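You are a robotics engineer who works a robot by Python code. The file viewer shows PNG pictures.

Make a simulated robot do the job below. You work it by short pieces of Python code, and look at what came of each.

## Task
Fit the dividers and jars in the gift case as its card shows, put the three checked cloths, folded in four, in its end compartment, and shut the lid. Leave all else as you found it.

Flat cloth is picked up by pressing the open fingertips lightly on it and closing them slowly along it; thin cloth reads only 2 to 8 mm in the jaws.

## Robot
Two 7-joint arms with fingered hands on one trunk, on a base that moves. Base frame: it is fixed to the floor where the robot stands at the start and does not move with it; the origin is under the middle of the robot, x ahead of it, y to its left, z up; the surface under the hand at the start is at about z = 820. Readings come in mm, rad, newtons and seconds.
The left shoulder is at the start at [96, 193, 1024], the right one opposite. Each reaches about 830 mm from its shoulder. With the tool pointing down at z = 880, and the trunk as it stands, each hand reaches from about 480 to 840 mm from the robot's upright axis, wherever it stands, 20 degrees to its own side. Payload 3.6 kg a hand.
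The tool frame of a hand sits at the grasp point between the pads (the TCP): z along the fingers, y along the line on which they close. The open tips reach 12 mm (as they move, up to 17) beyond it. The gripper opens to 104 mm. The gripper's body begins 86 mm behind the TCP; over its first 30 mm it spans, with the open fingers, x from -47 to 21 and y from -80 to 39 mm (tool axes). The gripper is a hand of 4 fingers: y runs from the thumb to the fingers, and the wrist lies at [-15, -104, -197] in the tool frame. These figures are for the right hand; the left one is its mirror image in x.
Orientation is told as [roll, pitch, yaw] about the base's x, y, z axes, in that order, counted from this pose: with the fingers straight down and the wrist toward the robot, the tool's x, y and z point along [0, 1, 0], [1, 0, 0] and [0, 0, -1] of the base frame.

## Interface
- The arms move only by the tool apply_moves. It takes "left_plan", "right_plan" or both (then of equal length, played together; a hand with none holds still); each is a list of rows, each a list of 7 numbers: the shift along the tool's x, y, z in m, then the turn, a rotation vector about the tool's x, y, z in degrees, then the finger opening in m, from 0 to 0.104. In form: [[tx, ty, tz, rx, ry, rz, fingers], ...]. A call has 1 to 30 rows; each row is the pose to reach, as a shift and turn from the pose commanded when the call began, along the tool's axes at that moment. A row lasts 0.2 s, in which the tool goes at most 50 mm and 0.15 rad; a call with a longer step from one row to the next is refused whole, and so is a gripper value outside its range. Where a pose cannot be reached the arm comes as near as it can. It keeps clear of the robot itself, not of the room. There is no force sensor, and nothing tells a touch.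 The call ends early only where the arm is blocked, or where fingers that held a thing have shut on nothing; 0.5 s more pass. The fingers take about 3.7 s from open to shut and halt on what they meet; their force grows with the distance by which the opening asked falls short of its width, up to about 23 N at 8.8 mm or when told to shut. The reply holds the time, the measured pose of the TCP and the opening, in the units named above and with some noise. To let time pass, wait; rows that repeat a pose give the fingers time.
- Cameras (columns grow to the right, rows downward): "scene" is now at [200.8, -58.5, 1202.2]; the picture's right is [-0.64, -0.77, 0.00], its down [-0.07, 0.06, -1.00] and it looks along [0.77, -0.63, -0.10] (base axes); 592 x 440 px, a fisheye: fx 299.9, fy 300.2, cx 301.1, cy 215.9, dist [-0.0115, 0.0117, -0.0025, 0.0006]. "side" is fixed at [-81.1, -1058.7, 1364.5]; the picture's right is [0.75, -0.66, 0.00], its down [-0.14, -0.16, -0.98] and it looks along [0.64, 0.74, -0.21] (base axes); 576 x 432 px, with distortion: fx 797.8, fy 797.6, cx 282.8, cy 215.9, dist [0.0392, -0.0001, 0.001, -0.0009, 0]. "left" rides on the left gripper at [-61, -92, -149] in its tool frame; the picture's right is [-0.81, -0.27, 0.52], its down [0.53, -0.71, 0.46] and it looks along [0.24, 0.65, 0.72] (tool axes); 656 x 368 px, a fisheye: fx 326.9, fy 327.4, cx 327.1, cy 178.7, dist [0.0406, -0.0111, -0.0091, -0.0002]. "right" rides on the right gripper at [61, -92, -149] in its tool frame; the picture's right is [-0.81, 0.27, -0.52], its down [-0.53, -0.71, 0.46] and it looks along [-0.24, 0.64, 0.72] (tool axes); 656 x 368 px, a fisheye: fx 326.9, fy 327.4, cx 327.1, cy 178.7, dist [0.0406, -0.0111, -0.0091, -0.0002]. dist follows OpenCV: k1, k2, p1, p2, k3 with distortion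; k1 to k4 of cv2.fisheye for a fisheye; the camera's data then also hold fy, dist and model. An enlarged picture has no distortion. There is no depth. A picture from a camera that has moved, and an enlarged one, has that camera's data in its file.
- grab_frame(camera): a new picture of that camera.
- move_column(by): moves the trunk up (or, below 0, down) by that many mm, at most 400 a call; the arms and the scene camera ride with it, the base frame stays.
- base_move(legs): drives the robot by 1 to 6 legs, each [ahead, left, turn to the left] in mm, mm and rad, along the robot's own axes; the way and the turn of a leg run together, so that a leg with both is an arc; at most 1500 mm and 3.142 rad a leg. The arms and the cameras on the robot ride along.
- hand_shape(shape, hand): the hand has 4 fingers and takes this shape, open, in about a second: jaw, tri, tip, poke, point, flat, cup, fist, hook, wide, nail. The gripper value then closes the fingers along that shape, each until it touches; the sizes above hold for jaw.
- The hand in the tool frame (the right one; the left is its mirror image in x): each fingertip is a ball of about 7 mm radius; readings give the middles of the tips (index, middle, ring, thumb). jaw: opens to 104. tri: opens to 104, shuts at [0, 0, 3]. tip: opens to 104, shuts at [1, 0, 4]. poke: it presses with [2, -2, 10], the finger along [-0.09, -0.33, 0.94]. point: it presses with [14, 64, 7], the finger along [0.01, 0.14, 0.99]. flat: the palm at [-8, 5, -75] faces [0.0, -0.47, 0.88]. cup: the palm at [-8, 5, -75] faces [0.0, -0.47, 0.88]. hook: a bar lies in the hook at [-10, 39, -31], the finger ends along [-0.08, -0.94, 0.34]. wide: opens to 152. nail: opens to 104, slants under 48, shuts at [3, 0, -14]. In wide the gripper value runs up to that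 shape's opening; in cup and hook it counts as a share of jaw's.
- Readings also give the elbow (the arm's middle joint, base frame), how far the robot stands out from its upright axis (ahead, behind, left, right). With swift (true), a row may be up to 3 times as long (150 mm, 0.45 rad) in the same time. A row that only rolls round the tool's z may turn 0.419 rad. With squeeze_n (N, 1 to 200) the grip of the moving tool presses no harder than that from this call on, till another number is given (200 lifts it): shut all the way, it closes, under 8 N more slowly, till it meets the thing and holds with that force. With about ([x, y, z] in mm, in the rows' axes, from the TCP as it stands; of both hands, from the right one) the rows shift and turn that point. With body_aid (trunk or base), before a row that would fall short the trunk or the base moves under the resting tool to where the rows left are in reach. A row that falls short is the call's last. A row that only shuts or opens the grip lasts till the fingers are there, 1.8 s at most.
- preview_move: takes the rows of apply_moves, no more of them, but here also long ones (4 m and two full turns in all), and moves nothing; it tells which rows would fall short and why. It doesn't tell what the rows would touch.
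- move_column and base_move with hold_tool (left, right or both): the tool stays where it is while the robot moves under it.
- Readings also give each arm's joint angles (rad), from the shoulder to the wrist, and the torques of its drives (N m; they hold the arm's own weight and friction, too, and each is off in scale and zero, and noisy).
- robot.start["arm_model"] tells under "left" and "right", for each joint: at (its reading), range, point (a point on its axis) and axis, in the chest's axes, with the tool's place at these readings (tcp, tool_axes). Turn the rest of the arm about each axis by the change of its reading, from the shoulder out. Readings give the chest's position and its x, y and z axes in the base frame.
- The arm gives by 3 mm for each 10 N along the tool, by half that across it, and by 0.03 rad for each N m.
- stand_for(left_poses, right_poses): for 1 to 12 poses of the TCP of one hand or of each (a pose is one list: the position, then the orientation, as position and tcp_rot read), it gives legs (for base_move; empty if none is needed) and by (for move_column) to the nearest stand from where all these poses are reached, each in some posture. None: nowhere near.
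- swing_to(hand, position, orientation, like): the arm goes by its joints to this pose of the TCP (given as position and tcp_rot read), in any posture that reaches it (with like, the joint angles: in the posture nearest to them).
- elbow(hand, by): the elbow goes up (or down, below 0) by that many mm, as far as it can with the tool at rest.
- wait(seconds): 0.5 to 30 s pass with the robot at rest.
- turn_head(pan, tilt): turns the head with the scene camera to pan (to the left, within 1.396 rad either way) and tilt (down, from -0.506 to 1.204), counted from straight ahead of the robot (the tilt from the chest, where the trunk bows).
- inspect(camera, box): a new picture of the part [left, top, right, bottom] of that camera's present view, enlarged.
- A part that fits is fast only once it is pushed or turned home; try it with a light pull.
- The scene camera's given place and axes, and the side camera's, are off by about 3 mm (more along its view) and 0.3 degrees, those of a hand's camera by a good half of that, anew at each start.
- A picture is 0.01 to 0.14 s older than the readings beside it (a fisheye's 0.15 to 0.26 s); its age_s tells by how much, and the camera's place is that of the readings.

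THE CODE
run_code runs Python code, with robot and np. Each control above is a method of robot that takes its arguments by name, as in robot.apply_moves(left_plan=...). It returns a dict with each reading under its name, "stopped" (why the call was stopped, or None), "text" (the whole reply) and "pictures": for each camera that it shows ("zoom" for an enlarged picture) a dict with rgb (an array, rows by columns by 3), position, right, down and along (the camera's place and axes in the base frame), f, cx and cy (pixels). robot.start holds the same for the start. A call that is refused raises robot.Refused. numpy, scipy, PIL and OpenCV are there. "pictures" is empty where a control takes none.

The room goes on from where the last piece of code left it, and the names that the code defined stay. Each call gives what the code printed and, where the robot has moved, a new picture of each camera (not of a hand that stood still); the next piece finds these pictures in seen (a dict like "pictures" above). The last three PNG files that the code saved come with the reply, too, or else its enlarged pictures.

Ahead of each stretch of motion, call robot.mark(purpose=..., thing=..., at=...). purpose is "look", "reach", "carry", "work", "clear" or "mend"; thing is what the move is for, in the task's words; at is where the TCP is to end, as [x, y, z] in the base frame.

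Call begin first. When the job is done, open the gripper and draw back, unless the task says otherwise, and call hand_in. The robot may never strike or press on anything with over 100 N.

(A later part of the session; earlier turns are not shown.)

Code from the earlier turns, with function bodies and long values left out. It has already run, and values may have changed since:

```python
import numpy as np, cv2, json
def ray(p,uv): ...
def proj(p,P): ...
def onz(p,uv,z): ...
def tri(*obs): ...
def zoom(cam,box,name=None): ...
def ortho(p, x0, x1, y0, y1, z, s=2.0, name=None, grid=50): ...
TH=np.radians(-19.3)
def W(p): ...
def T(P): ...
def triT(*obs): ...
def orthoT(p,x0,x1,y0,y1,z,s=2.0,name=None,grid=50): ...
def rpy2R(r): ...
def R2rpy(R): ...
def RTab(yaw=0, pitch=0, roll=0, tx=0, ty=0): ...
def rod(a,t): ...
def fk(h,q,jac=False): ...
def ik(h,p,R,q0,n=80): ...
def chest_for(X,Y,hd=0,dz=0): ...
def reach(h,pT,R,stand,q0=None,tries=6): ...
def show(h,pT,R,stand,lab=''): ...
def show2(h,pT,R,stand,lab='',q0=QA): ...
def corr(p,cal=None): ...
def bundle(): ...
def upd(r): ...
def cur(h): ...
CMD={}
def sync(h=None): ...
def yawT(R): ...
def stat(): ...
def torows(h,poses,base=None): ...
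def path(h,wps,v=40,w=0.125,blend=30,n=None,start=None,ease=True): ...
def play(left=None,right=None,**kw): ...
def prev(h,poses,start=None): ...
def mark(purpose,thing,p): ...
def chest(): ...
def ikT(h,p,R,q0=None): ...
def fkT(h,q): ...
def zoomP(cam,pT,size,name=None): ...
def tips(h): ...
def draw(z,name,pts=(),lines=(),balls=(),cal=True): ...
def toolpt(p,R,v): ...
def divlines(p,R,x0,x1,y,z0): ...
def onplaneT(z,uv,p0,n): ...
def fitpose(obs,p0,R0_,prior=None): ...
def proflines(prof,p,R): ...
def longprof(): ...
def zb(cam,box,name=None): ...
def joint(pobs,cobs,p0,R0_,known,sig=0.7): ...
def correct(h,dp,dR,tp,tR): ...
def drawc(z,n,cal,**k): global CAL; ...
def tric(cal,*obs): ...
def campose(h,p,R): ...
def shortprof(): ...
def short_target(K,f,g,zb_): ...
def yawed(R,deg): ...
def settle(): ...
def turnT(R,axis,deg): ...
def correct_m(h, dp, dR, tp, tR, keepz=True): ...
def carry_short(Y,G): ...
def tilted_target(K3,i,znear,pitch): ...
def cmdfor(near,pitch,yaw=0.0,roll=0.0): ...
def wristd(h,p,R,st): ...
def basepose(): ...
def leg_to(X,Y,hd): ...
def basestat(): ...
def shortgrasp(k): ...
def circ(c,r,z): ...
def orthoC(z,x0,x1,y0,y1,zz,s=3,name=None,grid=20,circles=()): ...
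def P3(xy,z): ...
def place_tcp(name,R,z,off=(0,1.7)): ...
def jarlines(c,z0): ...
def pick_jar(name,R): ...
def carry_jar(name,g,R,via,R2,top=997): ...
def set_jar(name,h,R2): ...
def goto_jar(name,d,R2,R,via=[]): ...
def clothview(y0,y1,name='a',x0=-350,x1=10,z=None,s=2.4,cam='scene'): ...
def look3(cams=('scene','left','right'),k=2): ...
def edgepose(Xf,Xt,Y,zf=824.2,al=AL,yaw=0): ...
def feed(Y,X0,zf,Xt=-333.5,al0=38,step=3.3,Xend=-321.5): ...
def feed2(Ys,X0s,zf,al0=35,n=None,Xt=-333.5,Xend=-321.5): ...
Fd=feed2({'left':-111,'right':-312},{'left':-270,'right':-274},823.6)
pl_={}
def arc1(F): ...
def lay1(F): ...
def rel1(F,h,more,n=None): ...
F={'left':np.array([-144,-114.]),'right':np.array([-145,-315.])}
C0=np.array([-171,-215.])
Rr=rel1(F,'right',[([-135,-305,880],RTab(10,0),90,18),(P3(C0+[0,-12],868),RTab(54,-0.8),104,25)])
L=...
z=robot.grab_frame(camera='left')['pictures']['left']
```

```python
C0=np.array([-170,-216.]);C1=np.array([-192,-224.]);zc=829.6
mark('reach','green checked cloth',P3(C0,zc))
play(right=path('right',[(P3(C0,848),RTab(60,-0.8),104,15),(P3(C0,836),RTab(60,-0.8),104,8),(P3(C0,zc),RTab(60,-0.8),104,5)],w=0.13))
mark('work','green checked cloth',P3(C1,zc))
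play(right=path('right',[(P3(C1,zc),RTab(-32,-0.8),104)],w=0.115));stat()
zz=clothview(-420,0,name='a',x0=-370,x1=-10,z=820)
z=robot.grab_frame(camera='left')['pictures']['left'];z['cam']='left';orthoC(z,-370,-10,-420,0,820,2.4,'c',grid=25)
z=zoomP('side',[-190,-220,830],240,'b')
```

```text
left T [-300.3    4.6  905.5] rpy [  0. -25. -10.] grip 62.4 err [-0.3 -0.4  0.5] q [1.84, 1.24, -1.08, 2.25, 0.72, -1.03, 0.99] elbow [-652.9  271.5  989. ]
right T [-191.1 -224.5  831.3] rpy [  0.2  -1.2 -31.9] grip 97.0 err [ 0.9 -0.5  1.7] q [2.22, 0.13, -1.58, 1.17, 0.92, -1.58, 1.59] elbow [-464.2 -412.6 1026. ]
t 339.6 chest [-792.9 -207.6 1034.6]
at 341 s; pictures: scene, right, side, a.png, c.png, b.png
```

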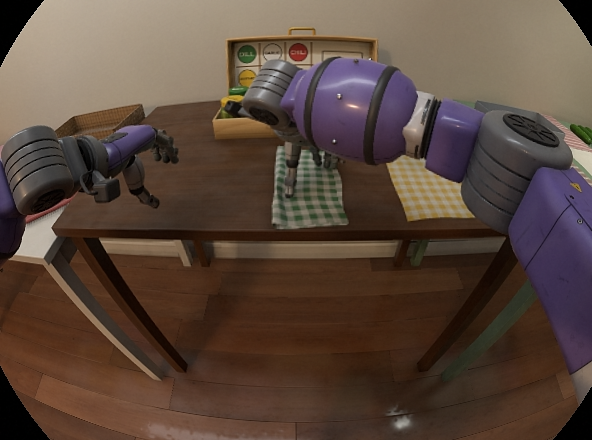

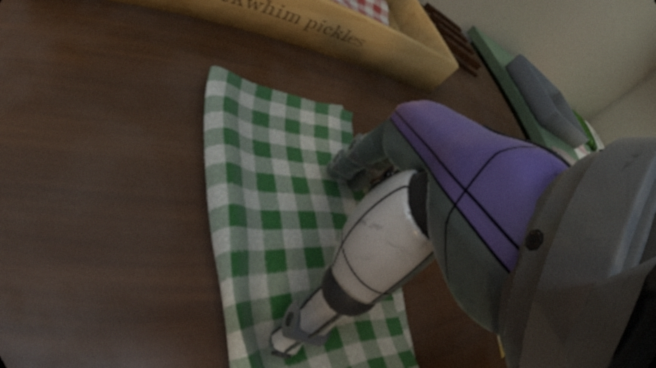

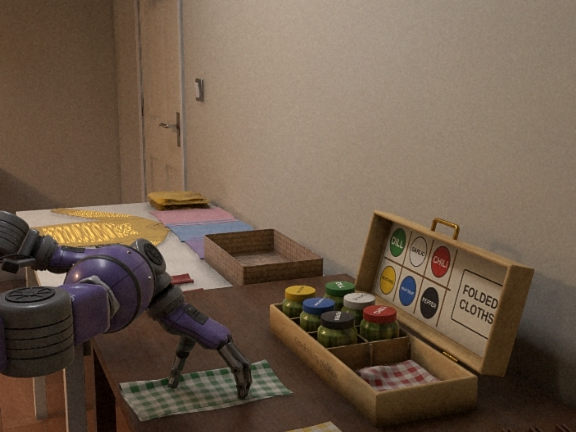

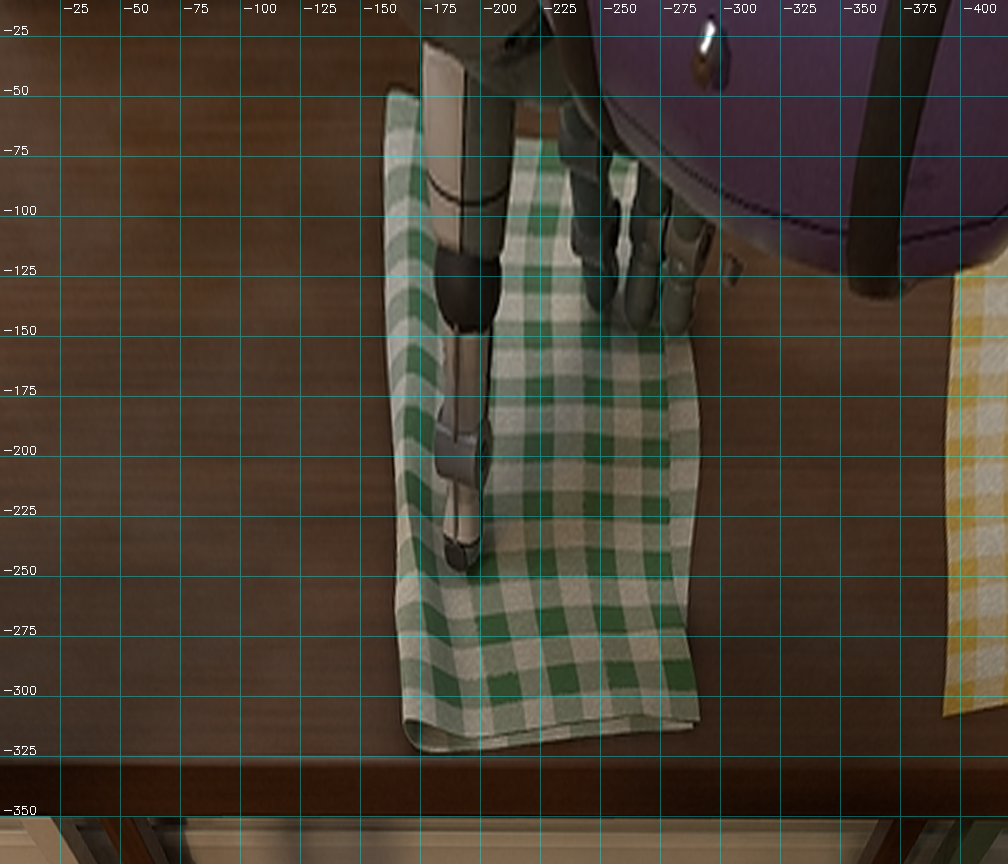

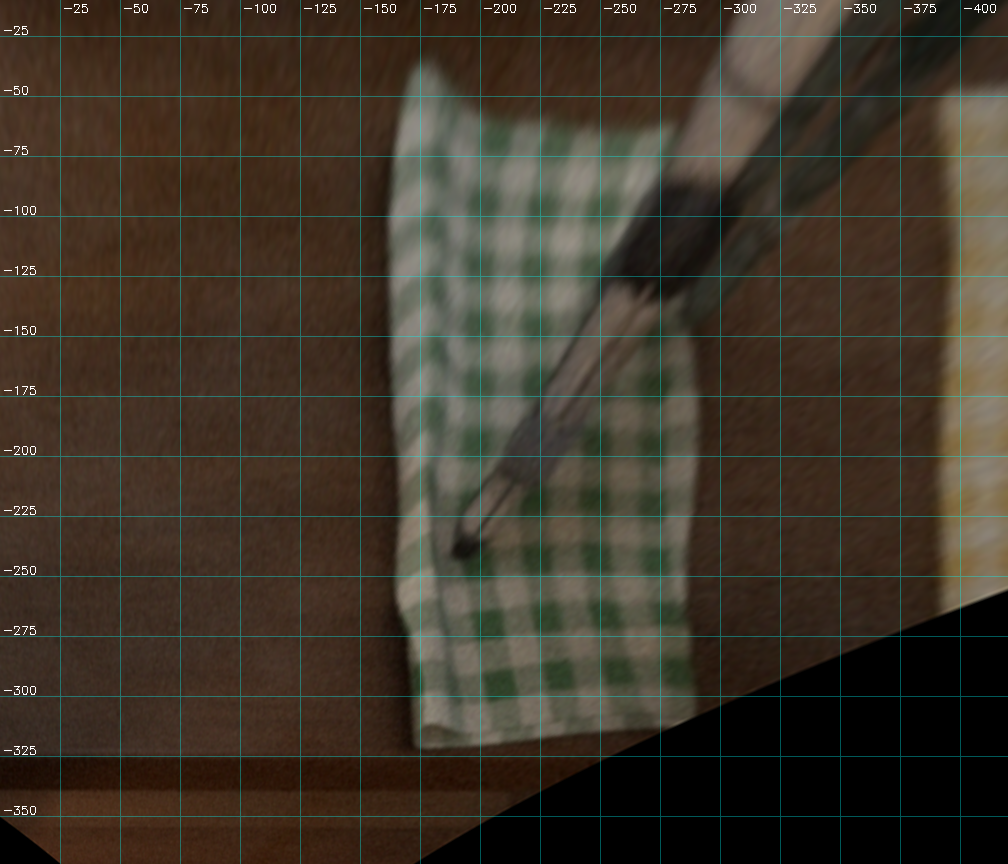

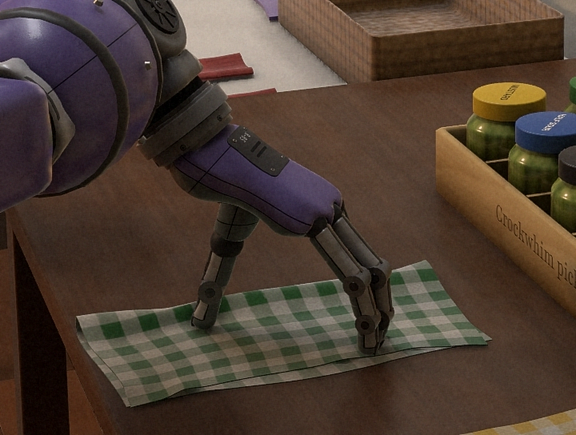

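```python
Yc=-226
Fd=feed(Yc,-286,824.9)
p,R,g=Fd[0]
mark('reach','green checked cloth',p)
a=path('right',[(P3(C1,846),RTab(-30,-2),104,9),([-255,Yc,872],RTab(-12,-20),g,30),([p[0]-3,Yc,858],R,g,25),(p+[-1,0,12],R,g,16),(p+[0,0,4],R,g,8)],w=0.13)
play(right=a);stat();print(np.round(tips('right'),1).tolist())
mark('work','green checked cloth',Fd[-1][0])
play(right=Fd);stat();print(np.round(tips('right'),1).tolist())
zoomP('left',[-320,Yc,822],110,'a');zoomP('right',[-320,Yc+10,822],160,'c');zz=clothview(-420,0,name='b',x0=-370,x1=-10,z=820)
```

```text
left T [-300.     4.7  905.4] rpy [ -0.  -25.   -9.9] grip 62.4 err [-0.  -0.3  0.4] q [1.84, 1.24, -1.08, 2.26, 0.72, -1.03, 0.98] elbow [-652.9  271.5  989. ]
right T [-312.2 -225.7  815.9] rpy [  0.4 -38.   -0.1] grip 48.7 err [0.1 0.3 0.4] q [2.2, 0.45, -1.98, 2.19, 0.06, -1.69, 1.95] elbow [-484.9 -511.  1007. ]
t 343.7 chest [-792.6 -207.6 1034.1]
[[-285.1, -220.1, 831.2], [-285.4, -235.9, 831.3], [-286.1, -253.1, 834.8], [-336.7, -225.6, 793.3]]
left T [-300.2    4.7  905.5] rpy [ -0.  -25.   -9.9] grip 62.4 err [-0.2 -0.3  0.5] q [1.84, 1.24, -1.08, 2.25, 0.72, -1.03, 0.99] elbow [-652.9  271.5  989. ]
right T [-329.3 -226.1  825.5] rpy [  0.1 -42.1  -0.1] grip 4.0 err [ 0.2 -0.1  1.2] q [2.19, 0.43, -2.01, 2.26, -0.02, -1.8, 1.97] elbow [-482.4 -505.9 1005. ]
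t 346.9 chest [-792.9 -207.6 1034.7]
[[-320.6, -220.2, 827.7], [-320.8, -236.9, 829.0], [-326.7, -254.3, 828.5], [-332.1, -226.1, 819.6]]
at 347 s; pictures: scene, right, side, a.png, c.png, b.png
```

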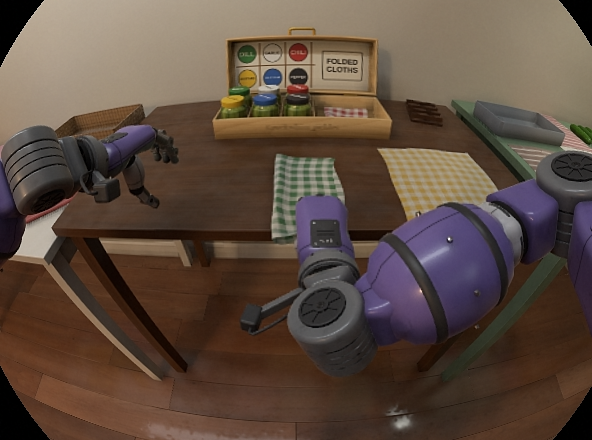

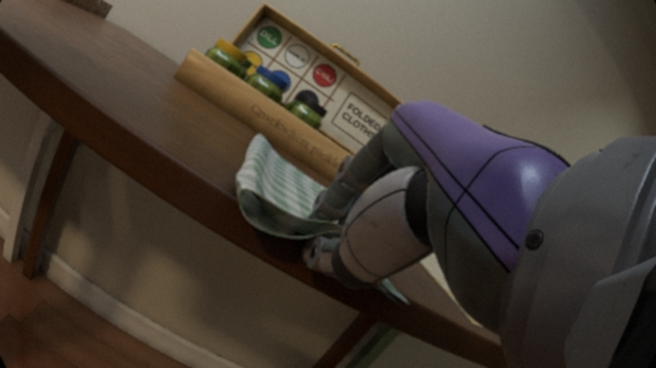

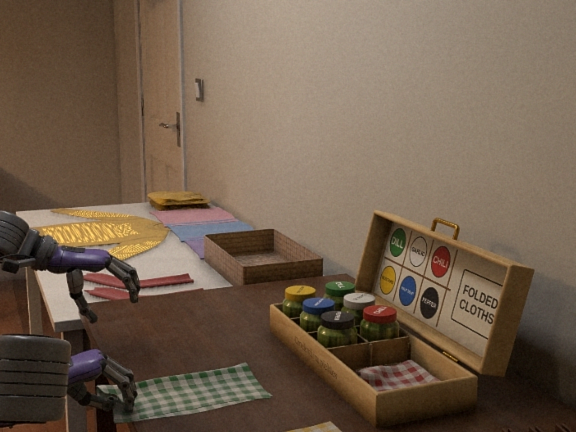

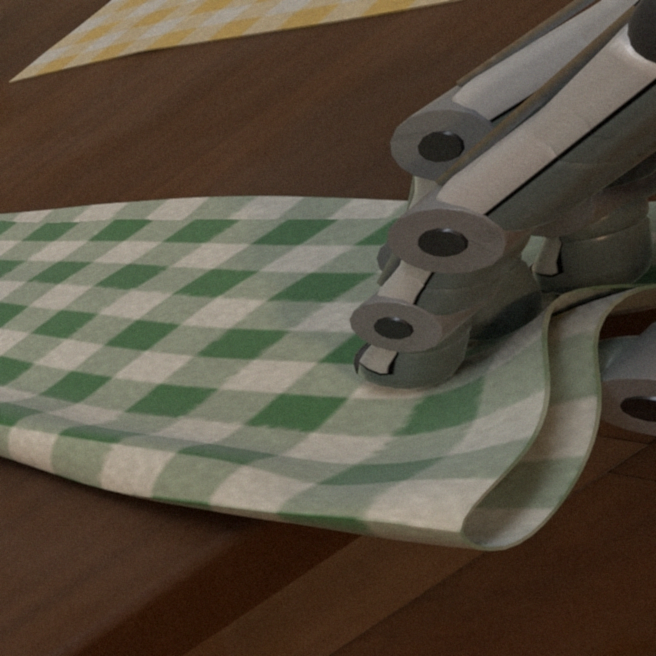

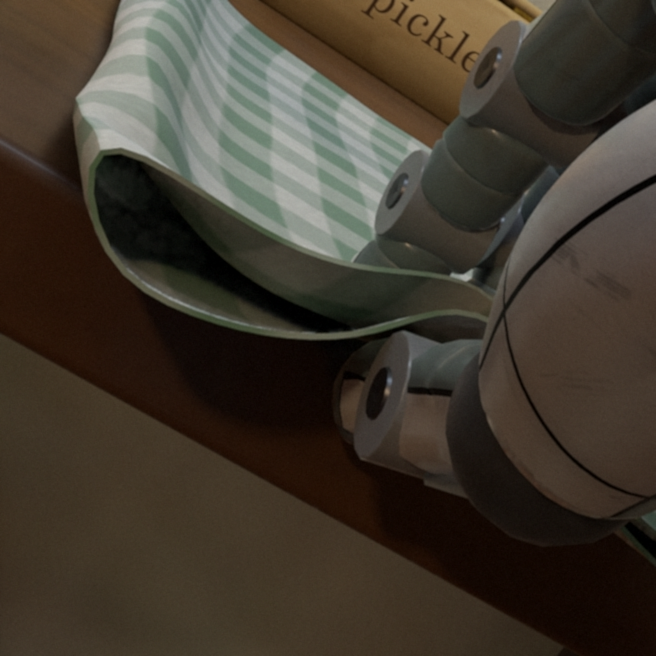

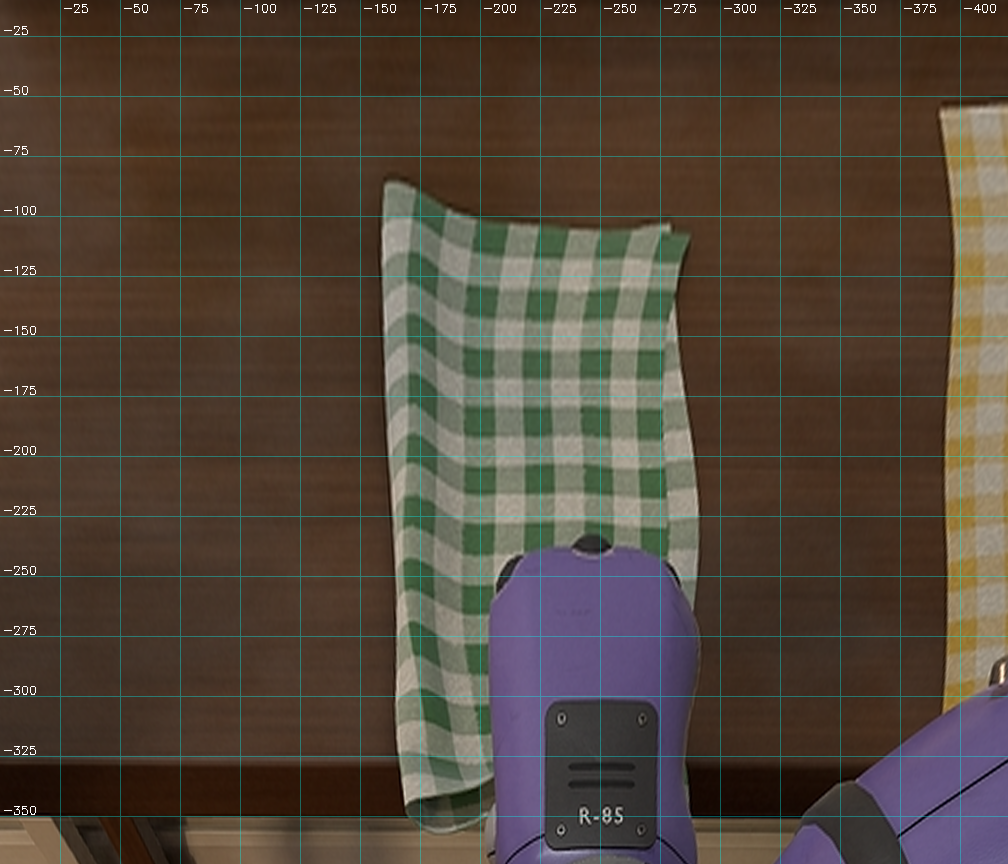

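```python
mark('work','green checked cloth',[-195,Yc,843])
def arc2(h,Y):
    return path(h,[([-337,Y,845],RTab(0,-38),0,14),([-352,Y,895],RTab(0,-23),0,24),([-336,Y,928],RTab(0,-14),0,24),([-294,Y,925],RTab(0,-8),0,24)])
play(right=arc2('right',Yc));stat()
zz=clothview(-420,0,name='a',x0=-370,x1=-10,z=820)
z=zoomP('side',[-250,Yc,860],240,'b')
z=robot.grab_frame(camera='left')['pictures']['left'];z['cam']='left';orthoC(z,-370,-10,-420,0,820,2.4,'c',grid=25)
```

```text
left T [-300.1    4.7  905.4] rpy [  0. -25. -10.] grip 62.4 err [-0.1 -0.3  0.4] q [1.83, 1.24, -1.09, 2.25, 0.7, -1.03, 0.99] elbow [-653.9  271.1  991. ]
right T [-293.9 -225.8  925.5] rpy [-0.1 -7.8  0.1] grip 2.1 err [0.1 0.2 0.5] q [2.39, 0.48, -1.52, 1.9, 1.0, -1.52, 1.42] elbow [-493.3 -520.3 1080. ]
t 349.1 chest [-793.6 -207.7 1038. ]
at 350 s; pictures: scene, right, side, a.png, b.png, c.png
```

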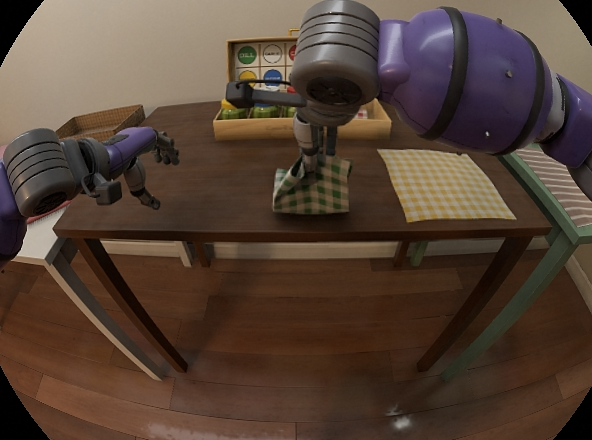

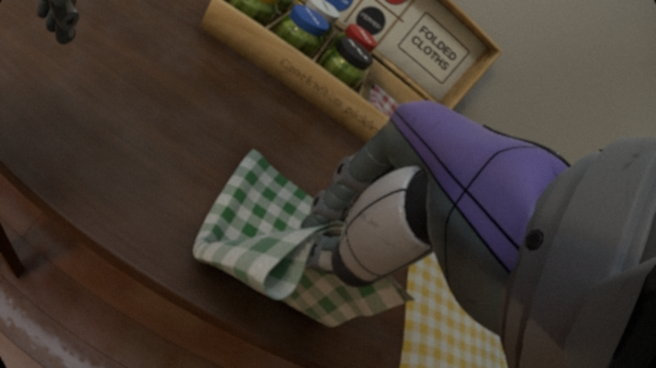

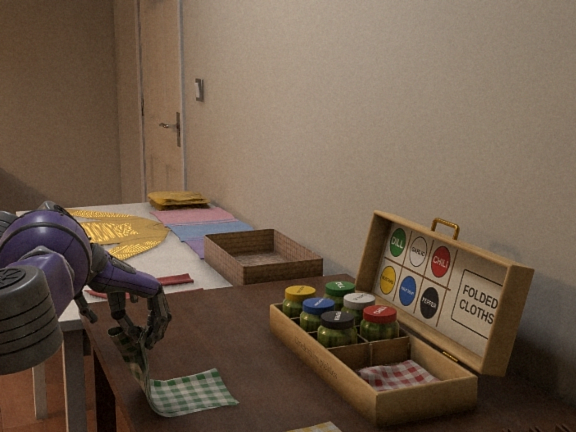

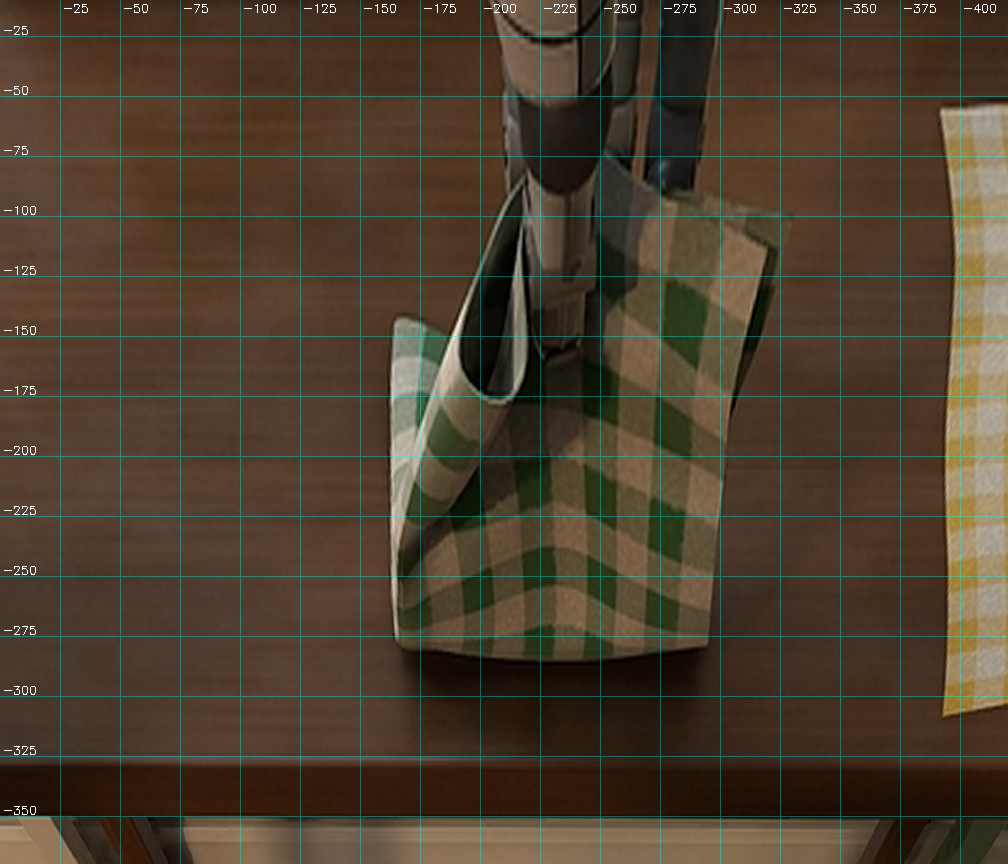

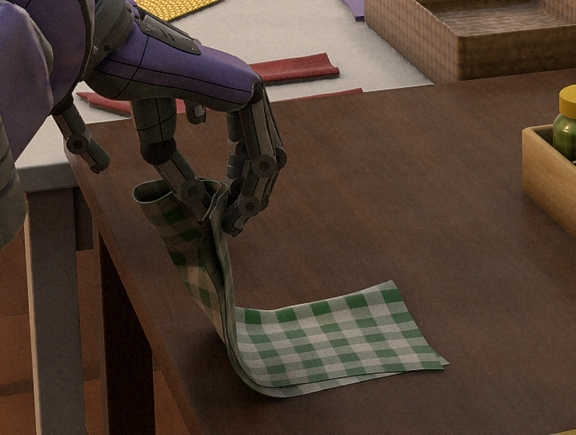

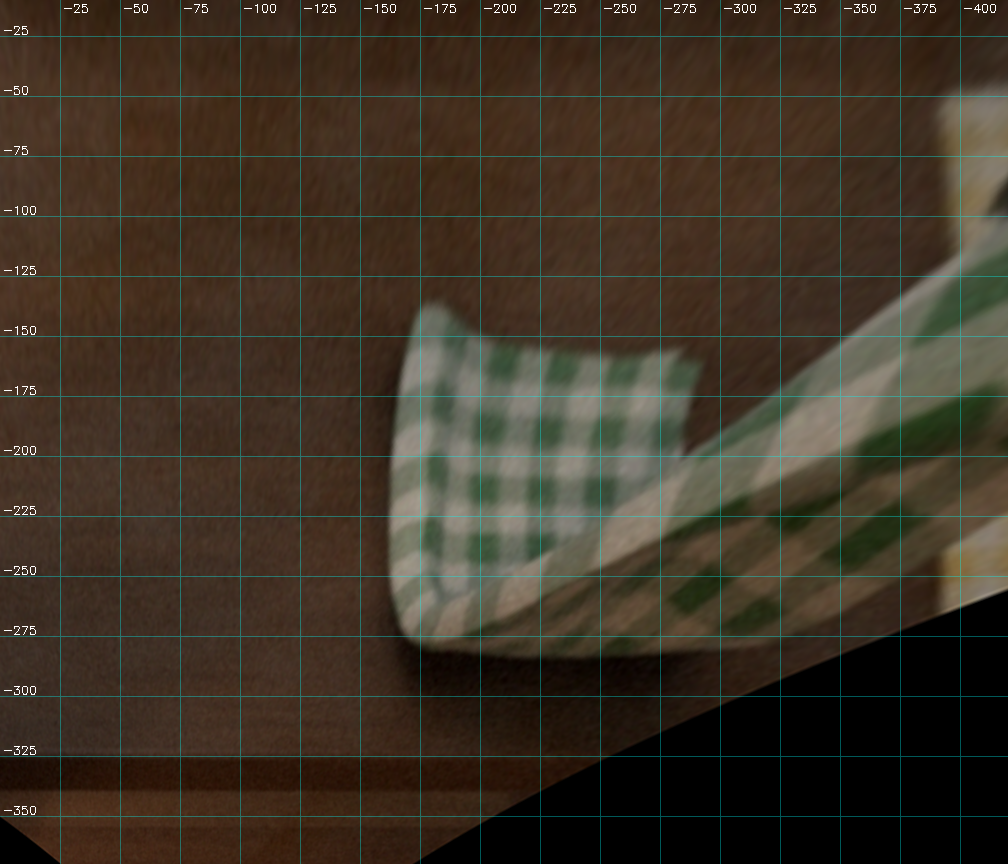

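```python
def lay2(h,Fp,yaw=0):
    R=RTab(yaw,3);y0=CMD[h][0][1]
    return path(h,[([Fp[0]-60,(y0+Fp[1])/2,906],RTab(yaw/2,-3),0,22),([Fp[0]-20,Fp[1],870],R,0,22),(P3(Fp,843),R,0,12)])
def rel2(h,Fp):
    R=CMD[h][1]
    a=[(P3(Fp,843),R,22),(P3(Fp+[4,0],844),R,36),(P3(Fp+[8,0],847),R,50)]
    return a+path(h,[(P3(Fp+[14,0],864),R,70,9),(P3(Fp+[-25,0],893),RTab(0,-12),80,18)],start=a[-1])
Fp=np.array([-191,-225.])
play(right=lay2('right',Fp))
z=zoomP('side',[-220,Yc,840],200,'c')
mark('clear','green checked cloth',P3(Fp+[-25,0],893))
play(right=rel2('right',Fp));settle();stat()
zz=clothview(-420,0,name='a',x0=-370,x1=-10,z=822)
z=zoomP('side',[-220,Yc,840],180,'b')
```

```text
left T [-300.1    4.7  905.3] rpy [ -0.  -25.   -9.9] grip 62.4 err [-0.1 -0.3  0.3] q [1.83, 1.24, -1.08, 2.25, 0.71, -1.03, 0.99] elbow [-652.9  271.5  990. ]
right T [-215.1 -224.7  893.1] rpy [  0.1 -11.9  -0. ] grip 81.3 err [0.9 0.3 0.1] q [2.34, 0.42, -1.61, 1.65, 0.87, -1.31, 1.34] elbow [-483.1 -500.8 1060. ]
t 355.7 chest [-793.  -207.7 1035.6]
at 356 s; pictures: scene, right, side, c.png, a.png, b.png
```

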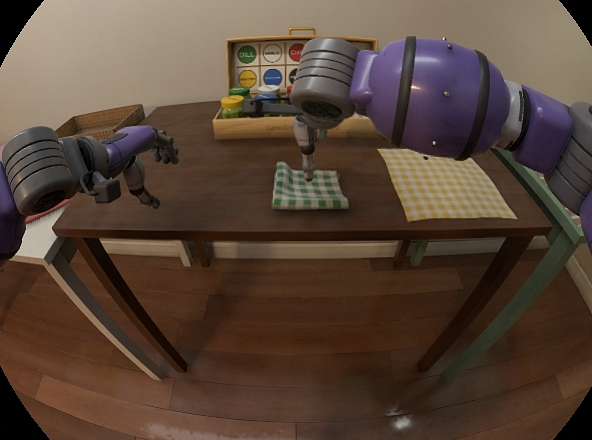

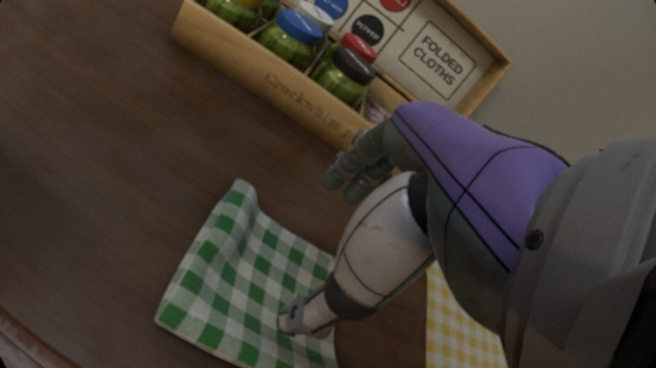

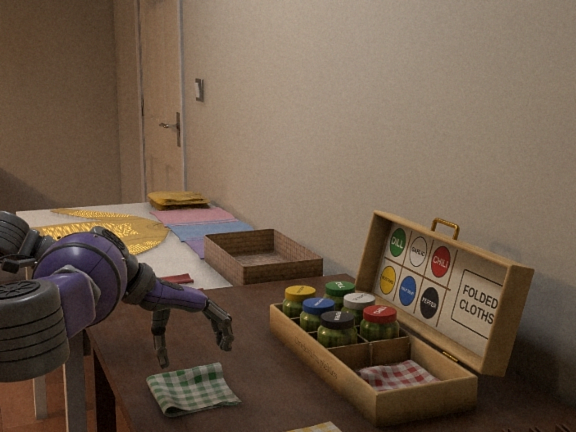

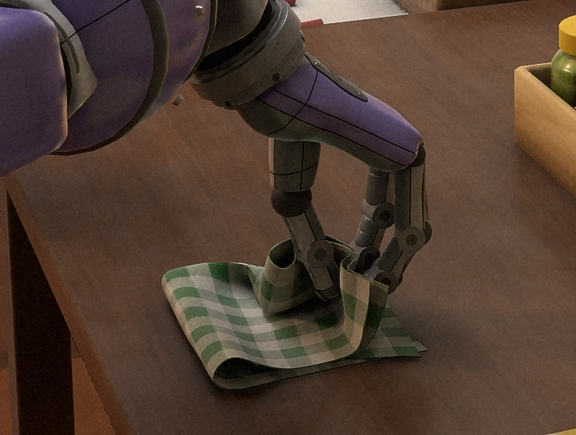

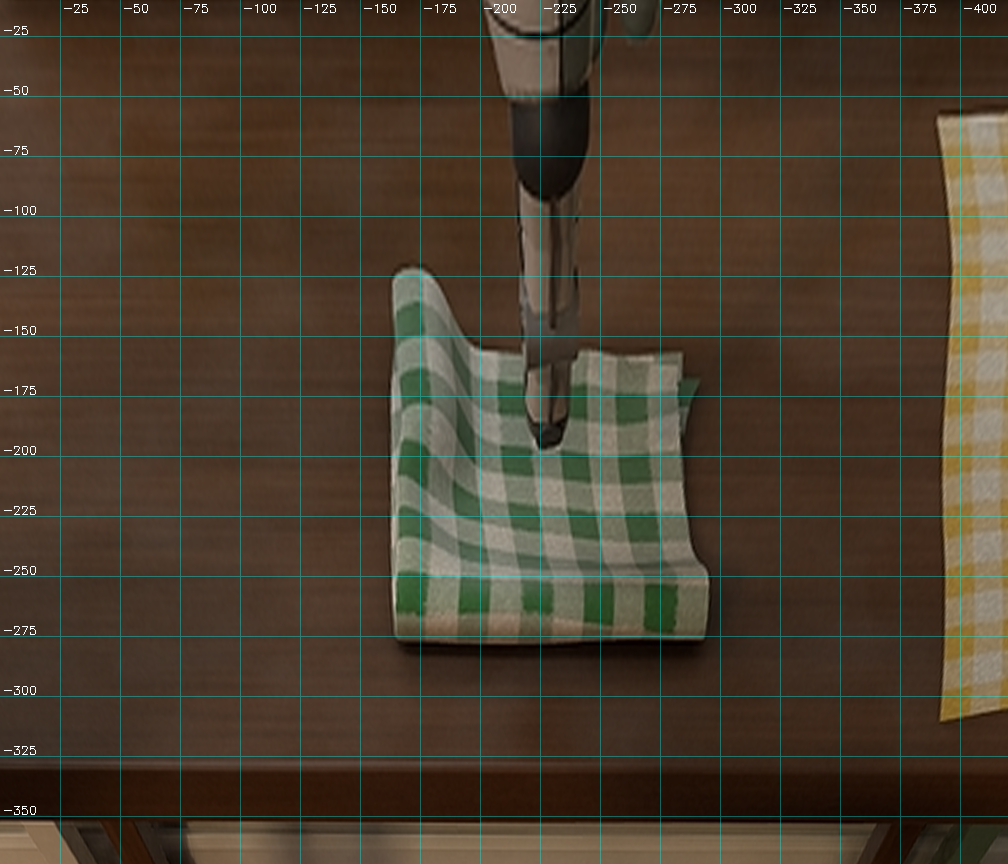

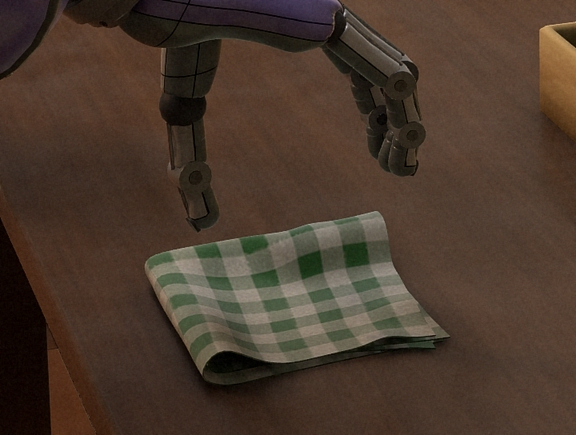

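```python
Yc=-227
Fd=feed(Yc,-246,827.2,al0=30,step=4.4,Xend=-321.)
p,R,g=Fd[0]
mark('reach','green checked cloth',p)
a=path('right',[([p[0]-3,Yc,878],R,g,30),(p+[-1,0,22],R,g,20),(p+[0,0,5],R,g,9)],w=0.13)
play(right=a);stat();print(np.round(tips('right'),1).tolist())
mark('work','green checked cloth',Fd[-1][0])
play(right=Fd);stat();print(np.round(tips('right'),1).tolist())
zoomP('left',[-310,Yc,822],120,'a');zoomP('side',[-290,Yc,820],170,'b');zoomP('right',[-320,Yc+10,822],160,'c')
```

```text
left T [-300.1    4.7  905.3] rpy [ -0.  -25.   -9.9] grip 62.4 err [-0.1 -0.3  0.3] q [1.83, 1.24, -1.08, 2.25, 0.71, -1.03, 0.99] elbow [-653.9  271.1  990. ]
right T [-291.3 -227.2  812.2] rpy [  0.2 -29.9  -0. ] grip 89.9 err [ 0.6 -0.2 -0.3] q [2.15, 0.49, -1.83, 2.1, 0.21, -1.54, 1.8] elbow [-491.  -523.7  999. ]
t 357.8 chest [-793.  -207.7 1035.9]
[[-244.8, -220.7, 833.7], [-244.3, -237.3, 835.2], [-246.0, -255.5, 838.0], [-334.1, -227.1, 783.8]]
left T [-300.4    4.8  905.5] rpy [ -0.  -25.   -9.9] grip 62.4 err [-0.4 -0.2  0.5] q [1.84, 1.24, -1.08, 2.25, 0.72, -1.03, 0.99] elbow [-652.9  271.5  989. ]
right T [-329.5 -226.7  828.3] rpy [  0.3 -41.9   0.1] grip 0.0 err [-0.2  0.3  1.9] q [2.13, 0.46, -1.94, 2.26, -0.06, -1.78, 1.89] elbow [-487.3 -516.1  987. ]
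t 362.5 chest [-793.  -207.6 1034.5]
[[-321.0, -220.4, 829.6], [-320.6, -237.9, 829.4], [-327.7, -254.7, 828.5], [-333.3, -226.8, 819.6]]
at 363 s; pictures: scene, right, side, a.png, b.png, c.png
```

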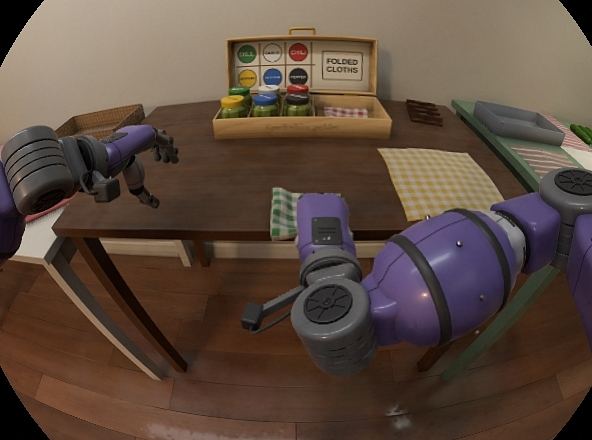

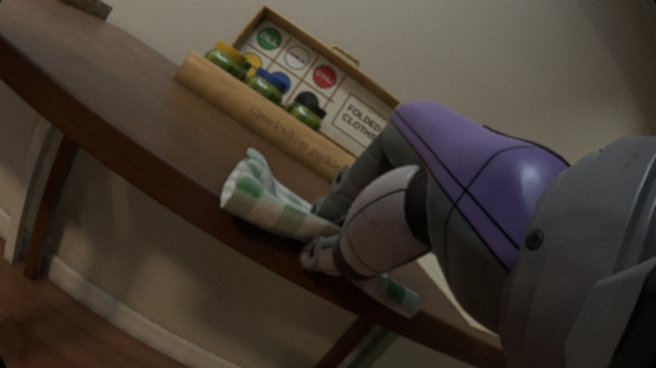

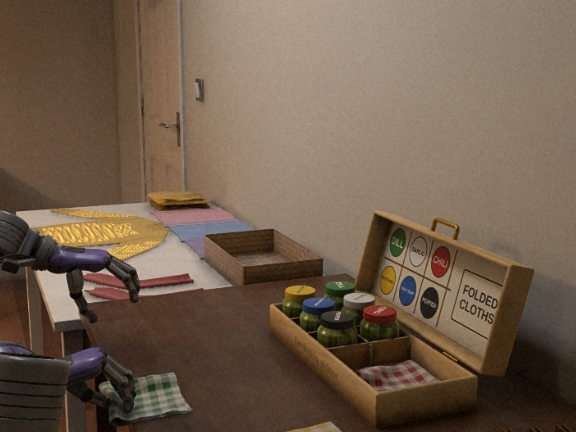

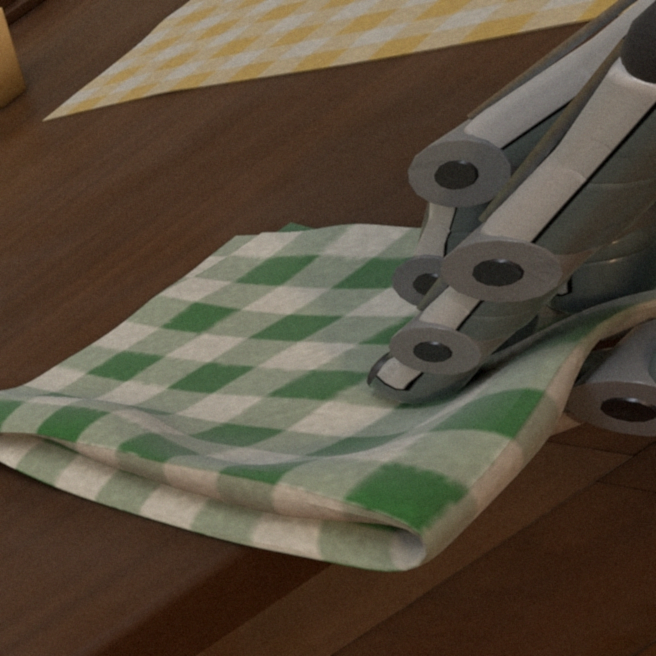

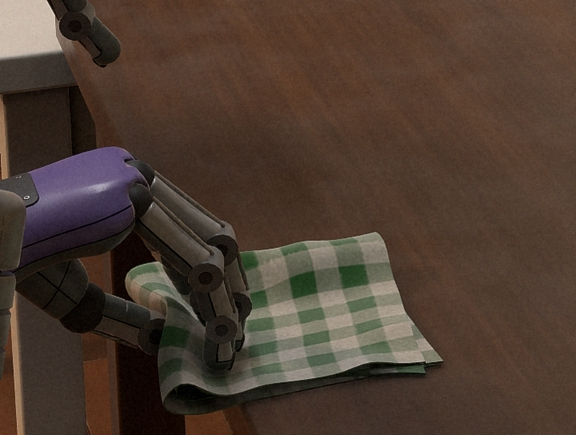

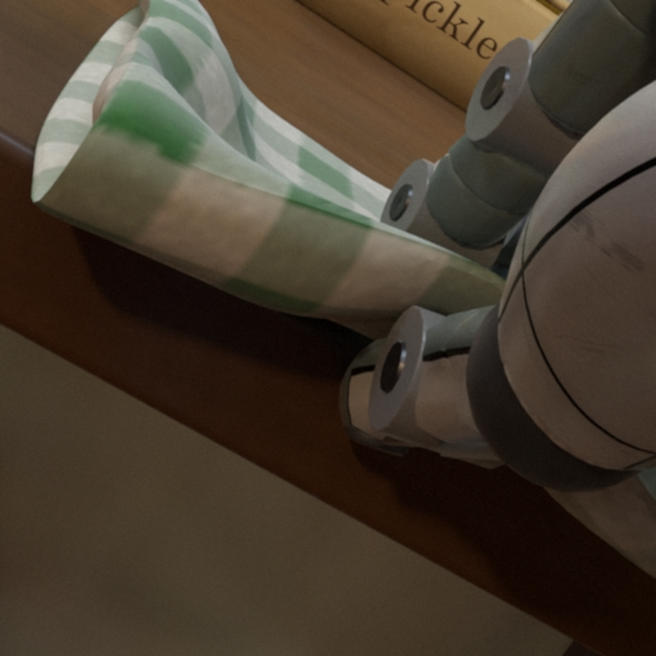

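```python
mark('carry','green checked cloth',[118,-342,864])
a=path('right',[([-333,Yc,846],RTab(0,-39),0,13),([-325,Yc-8,925],RTab(0,-14),0,26),([-272,-295,947],RTab(0,-2),0,34)])
play(right=a)
upd(robot.base_move(legs=[leg_to(-657,-255,0)]));sync();basestat()
CMD['right']=(CMD['right'][0],CMD['right'][1],0);CMD['left']=(CMD['left'][0],CMD['left'][1],64)
settle();stat()
b,h0=basepose();st=(*T(b)[:2],np.degrees(h0-TH));print(st,wristd('right',[117,-342,895],RTab(0,-2),st))
zs=zoomP('side',[-10,-342,900],200,'a');zs=zoomP('scene',[-30,-342,900],130,'b');zr=zoomP('right',[-30,-332,900],300,'c')
```

```text
base T [-654.  -255.6] hd 0.2
left T [-82.3 -40.5 905.4] rpy [ -0.  -25.   -9.6] grip 62.4 err [ 0.1 -0.1  0.3] q [1.84, 1.24, -1.08, 2.25, 0.71, -1.03, 0.99] elbow [-437.1  224.1  989. ]
right T [ -52.1 -340.1  946.8] rpy [ 0.2 -2.   0.3] grip 0.0 err [ 0.2 -0.2  0.3] q [2.39, 0.63, -1.43, 1.79, 1.14, -1.5, 1.15] elbow [-292.4 -606.7 1075. ]
t 367.9 chest [-574.  -255.5 1035.1]
(np.float64(-653.819193582579), np.float64(-255.76825985193875), np.float64(0.20734097164133566)) 574.4233843753675
at 369 s; pictures: scene, right, left, side, a.png, b.png, c.png
```

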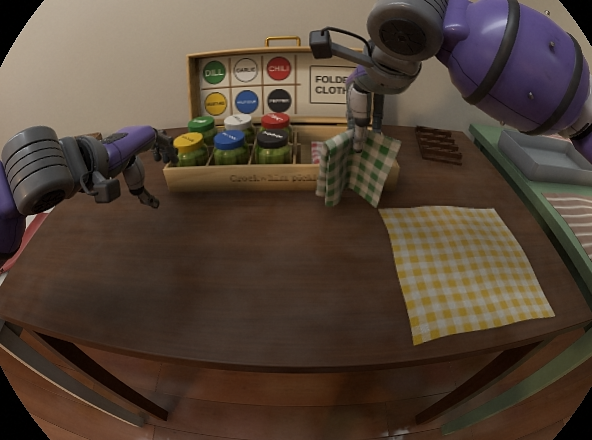

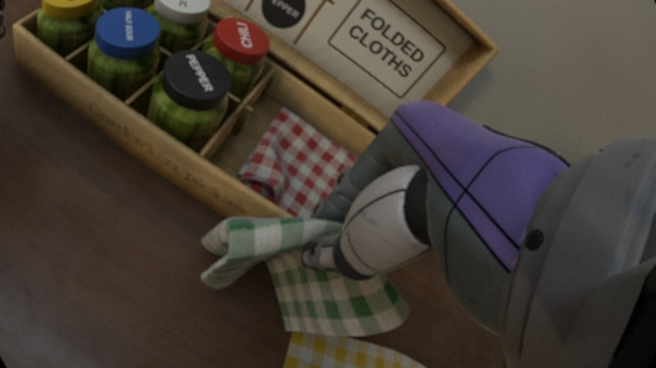

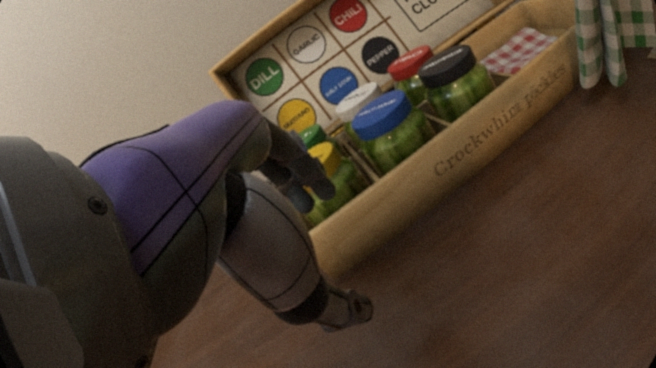

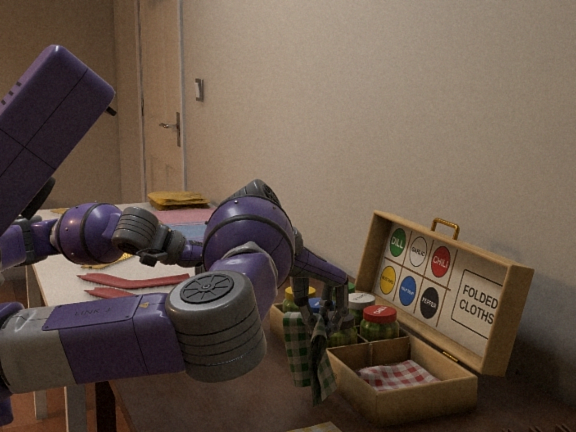

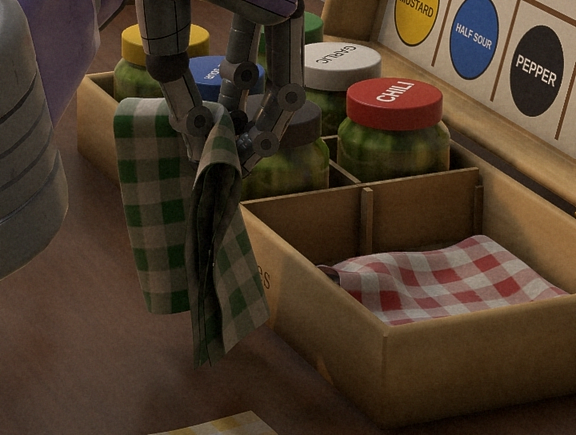

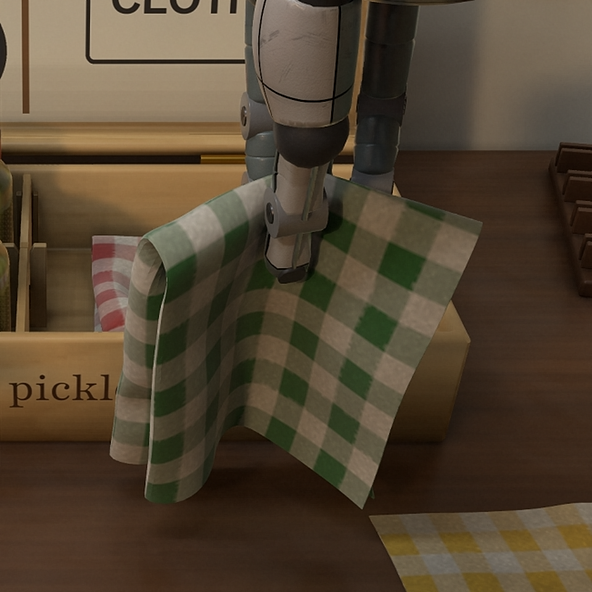

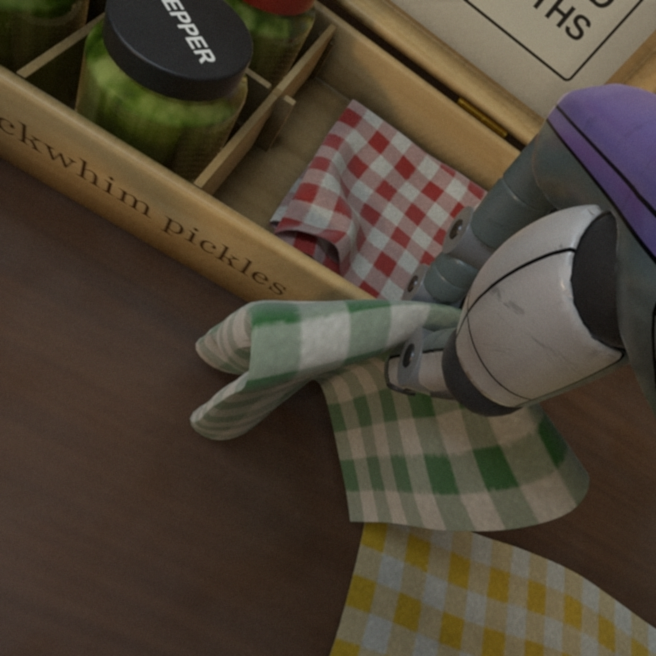

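```python
R=RTab(0,-2);Yp=-344
a=path('right',[([-22,Yp+2,925],R,0,18),([15,Yp,901],R,0,16),([92,Yp,897],R,0,16),([117,Yp,884],R,0,14),([118,Yp,860],R,0,11)])
play(right=a);settle();stat()
zs=zoomP('side',[80,-342,870],170,'a');zs=zoomP('scene',[80,-342,860],130,'b');zr=zoomP('right',[80,-332,840],300,'c')
```

```text
left T [-82.3 -40.5 905.4] rpy [ -0.  -25.   -9.6] grip 62.4 err [ 0.1 -0.1  0.3] q [1.84, 1.24, -1.08, 2.26, 0.72, -1.03, 0.98] elbow [-436.2  224.4  988. ]
right T [ 116.9 -344.   860.2] rpy [ 0.2 -2.   0.3] grip 0.0 err [-1.1 -0.   0.2] q [2.22, 0.26, -1.45, 0.85, 1.09, -1.11, 0.67] elbow [-247.9 -497.9 1028. ]
t 373.5 chest [-573.7 -255.5 1033.9]
at 374 s; pictures: scene, right, side, a.png, b.png, c.png
```

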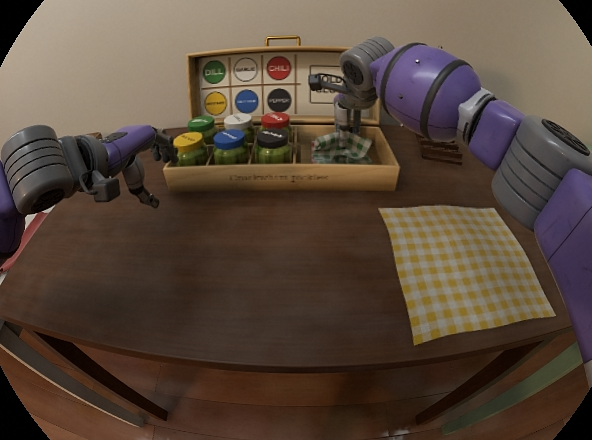

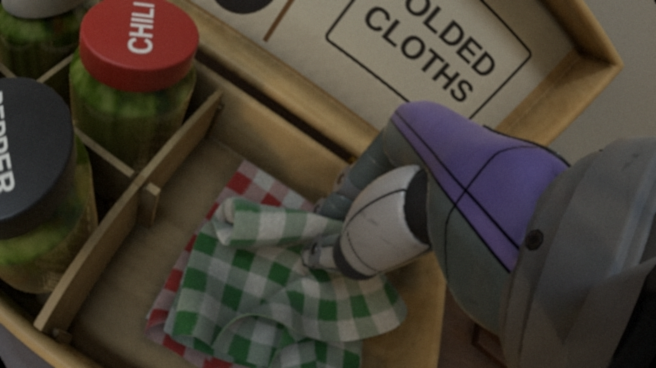

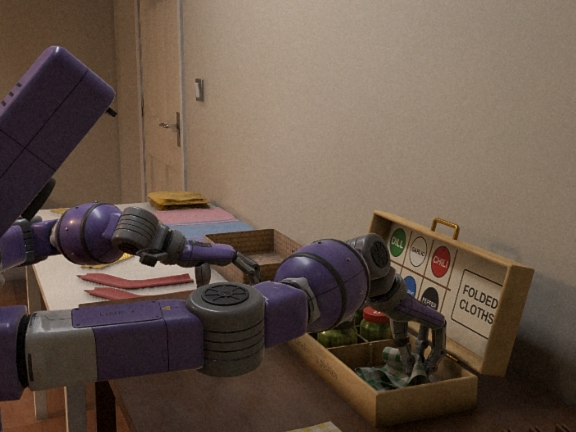

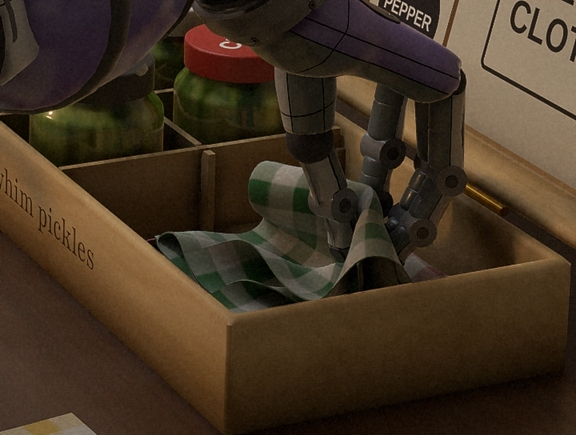

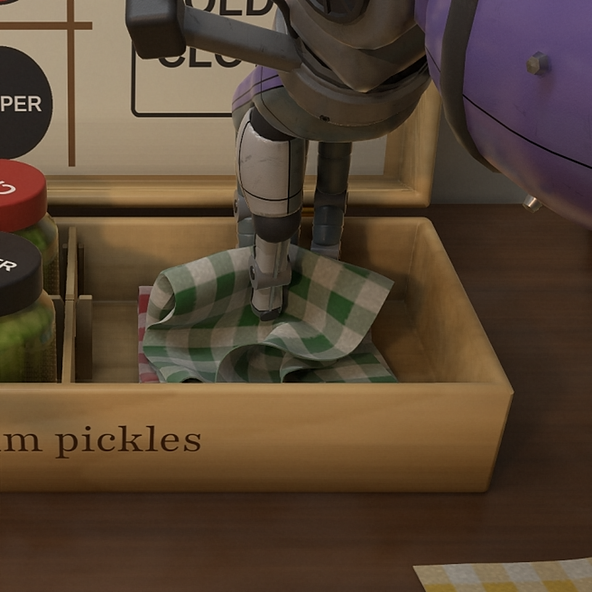

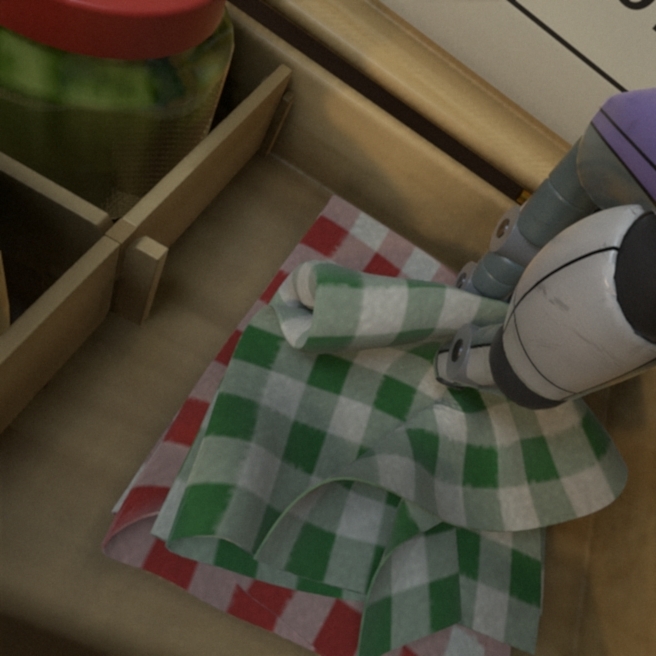

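```python
zs=zoomP('side',[70,-342,850],90,'a');zs=zoomP('scene',[80,-342,860],70,'b');zr=zoomP('right',[70,-345,845],200,'c')
```

```text
at 378 s; pictures: a.png, b.png, c.png
```

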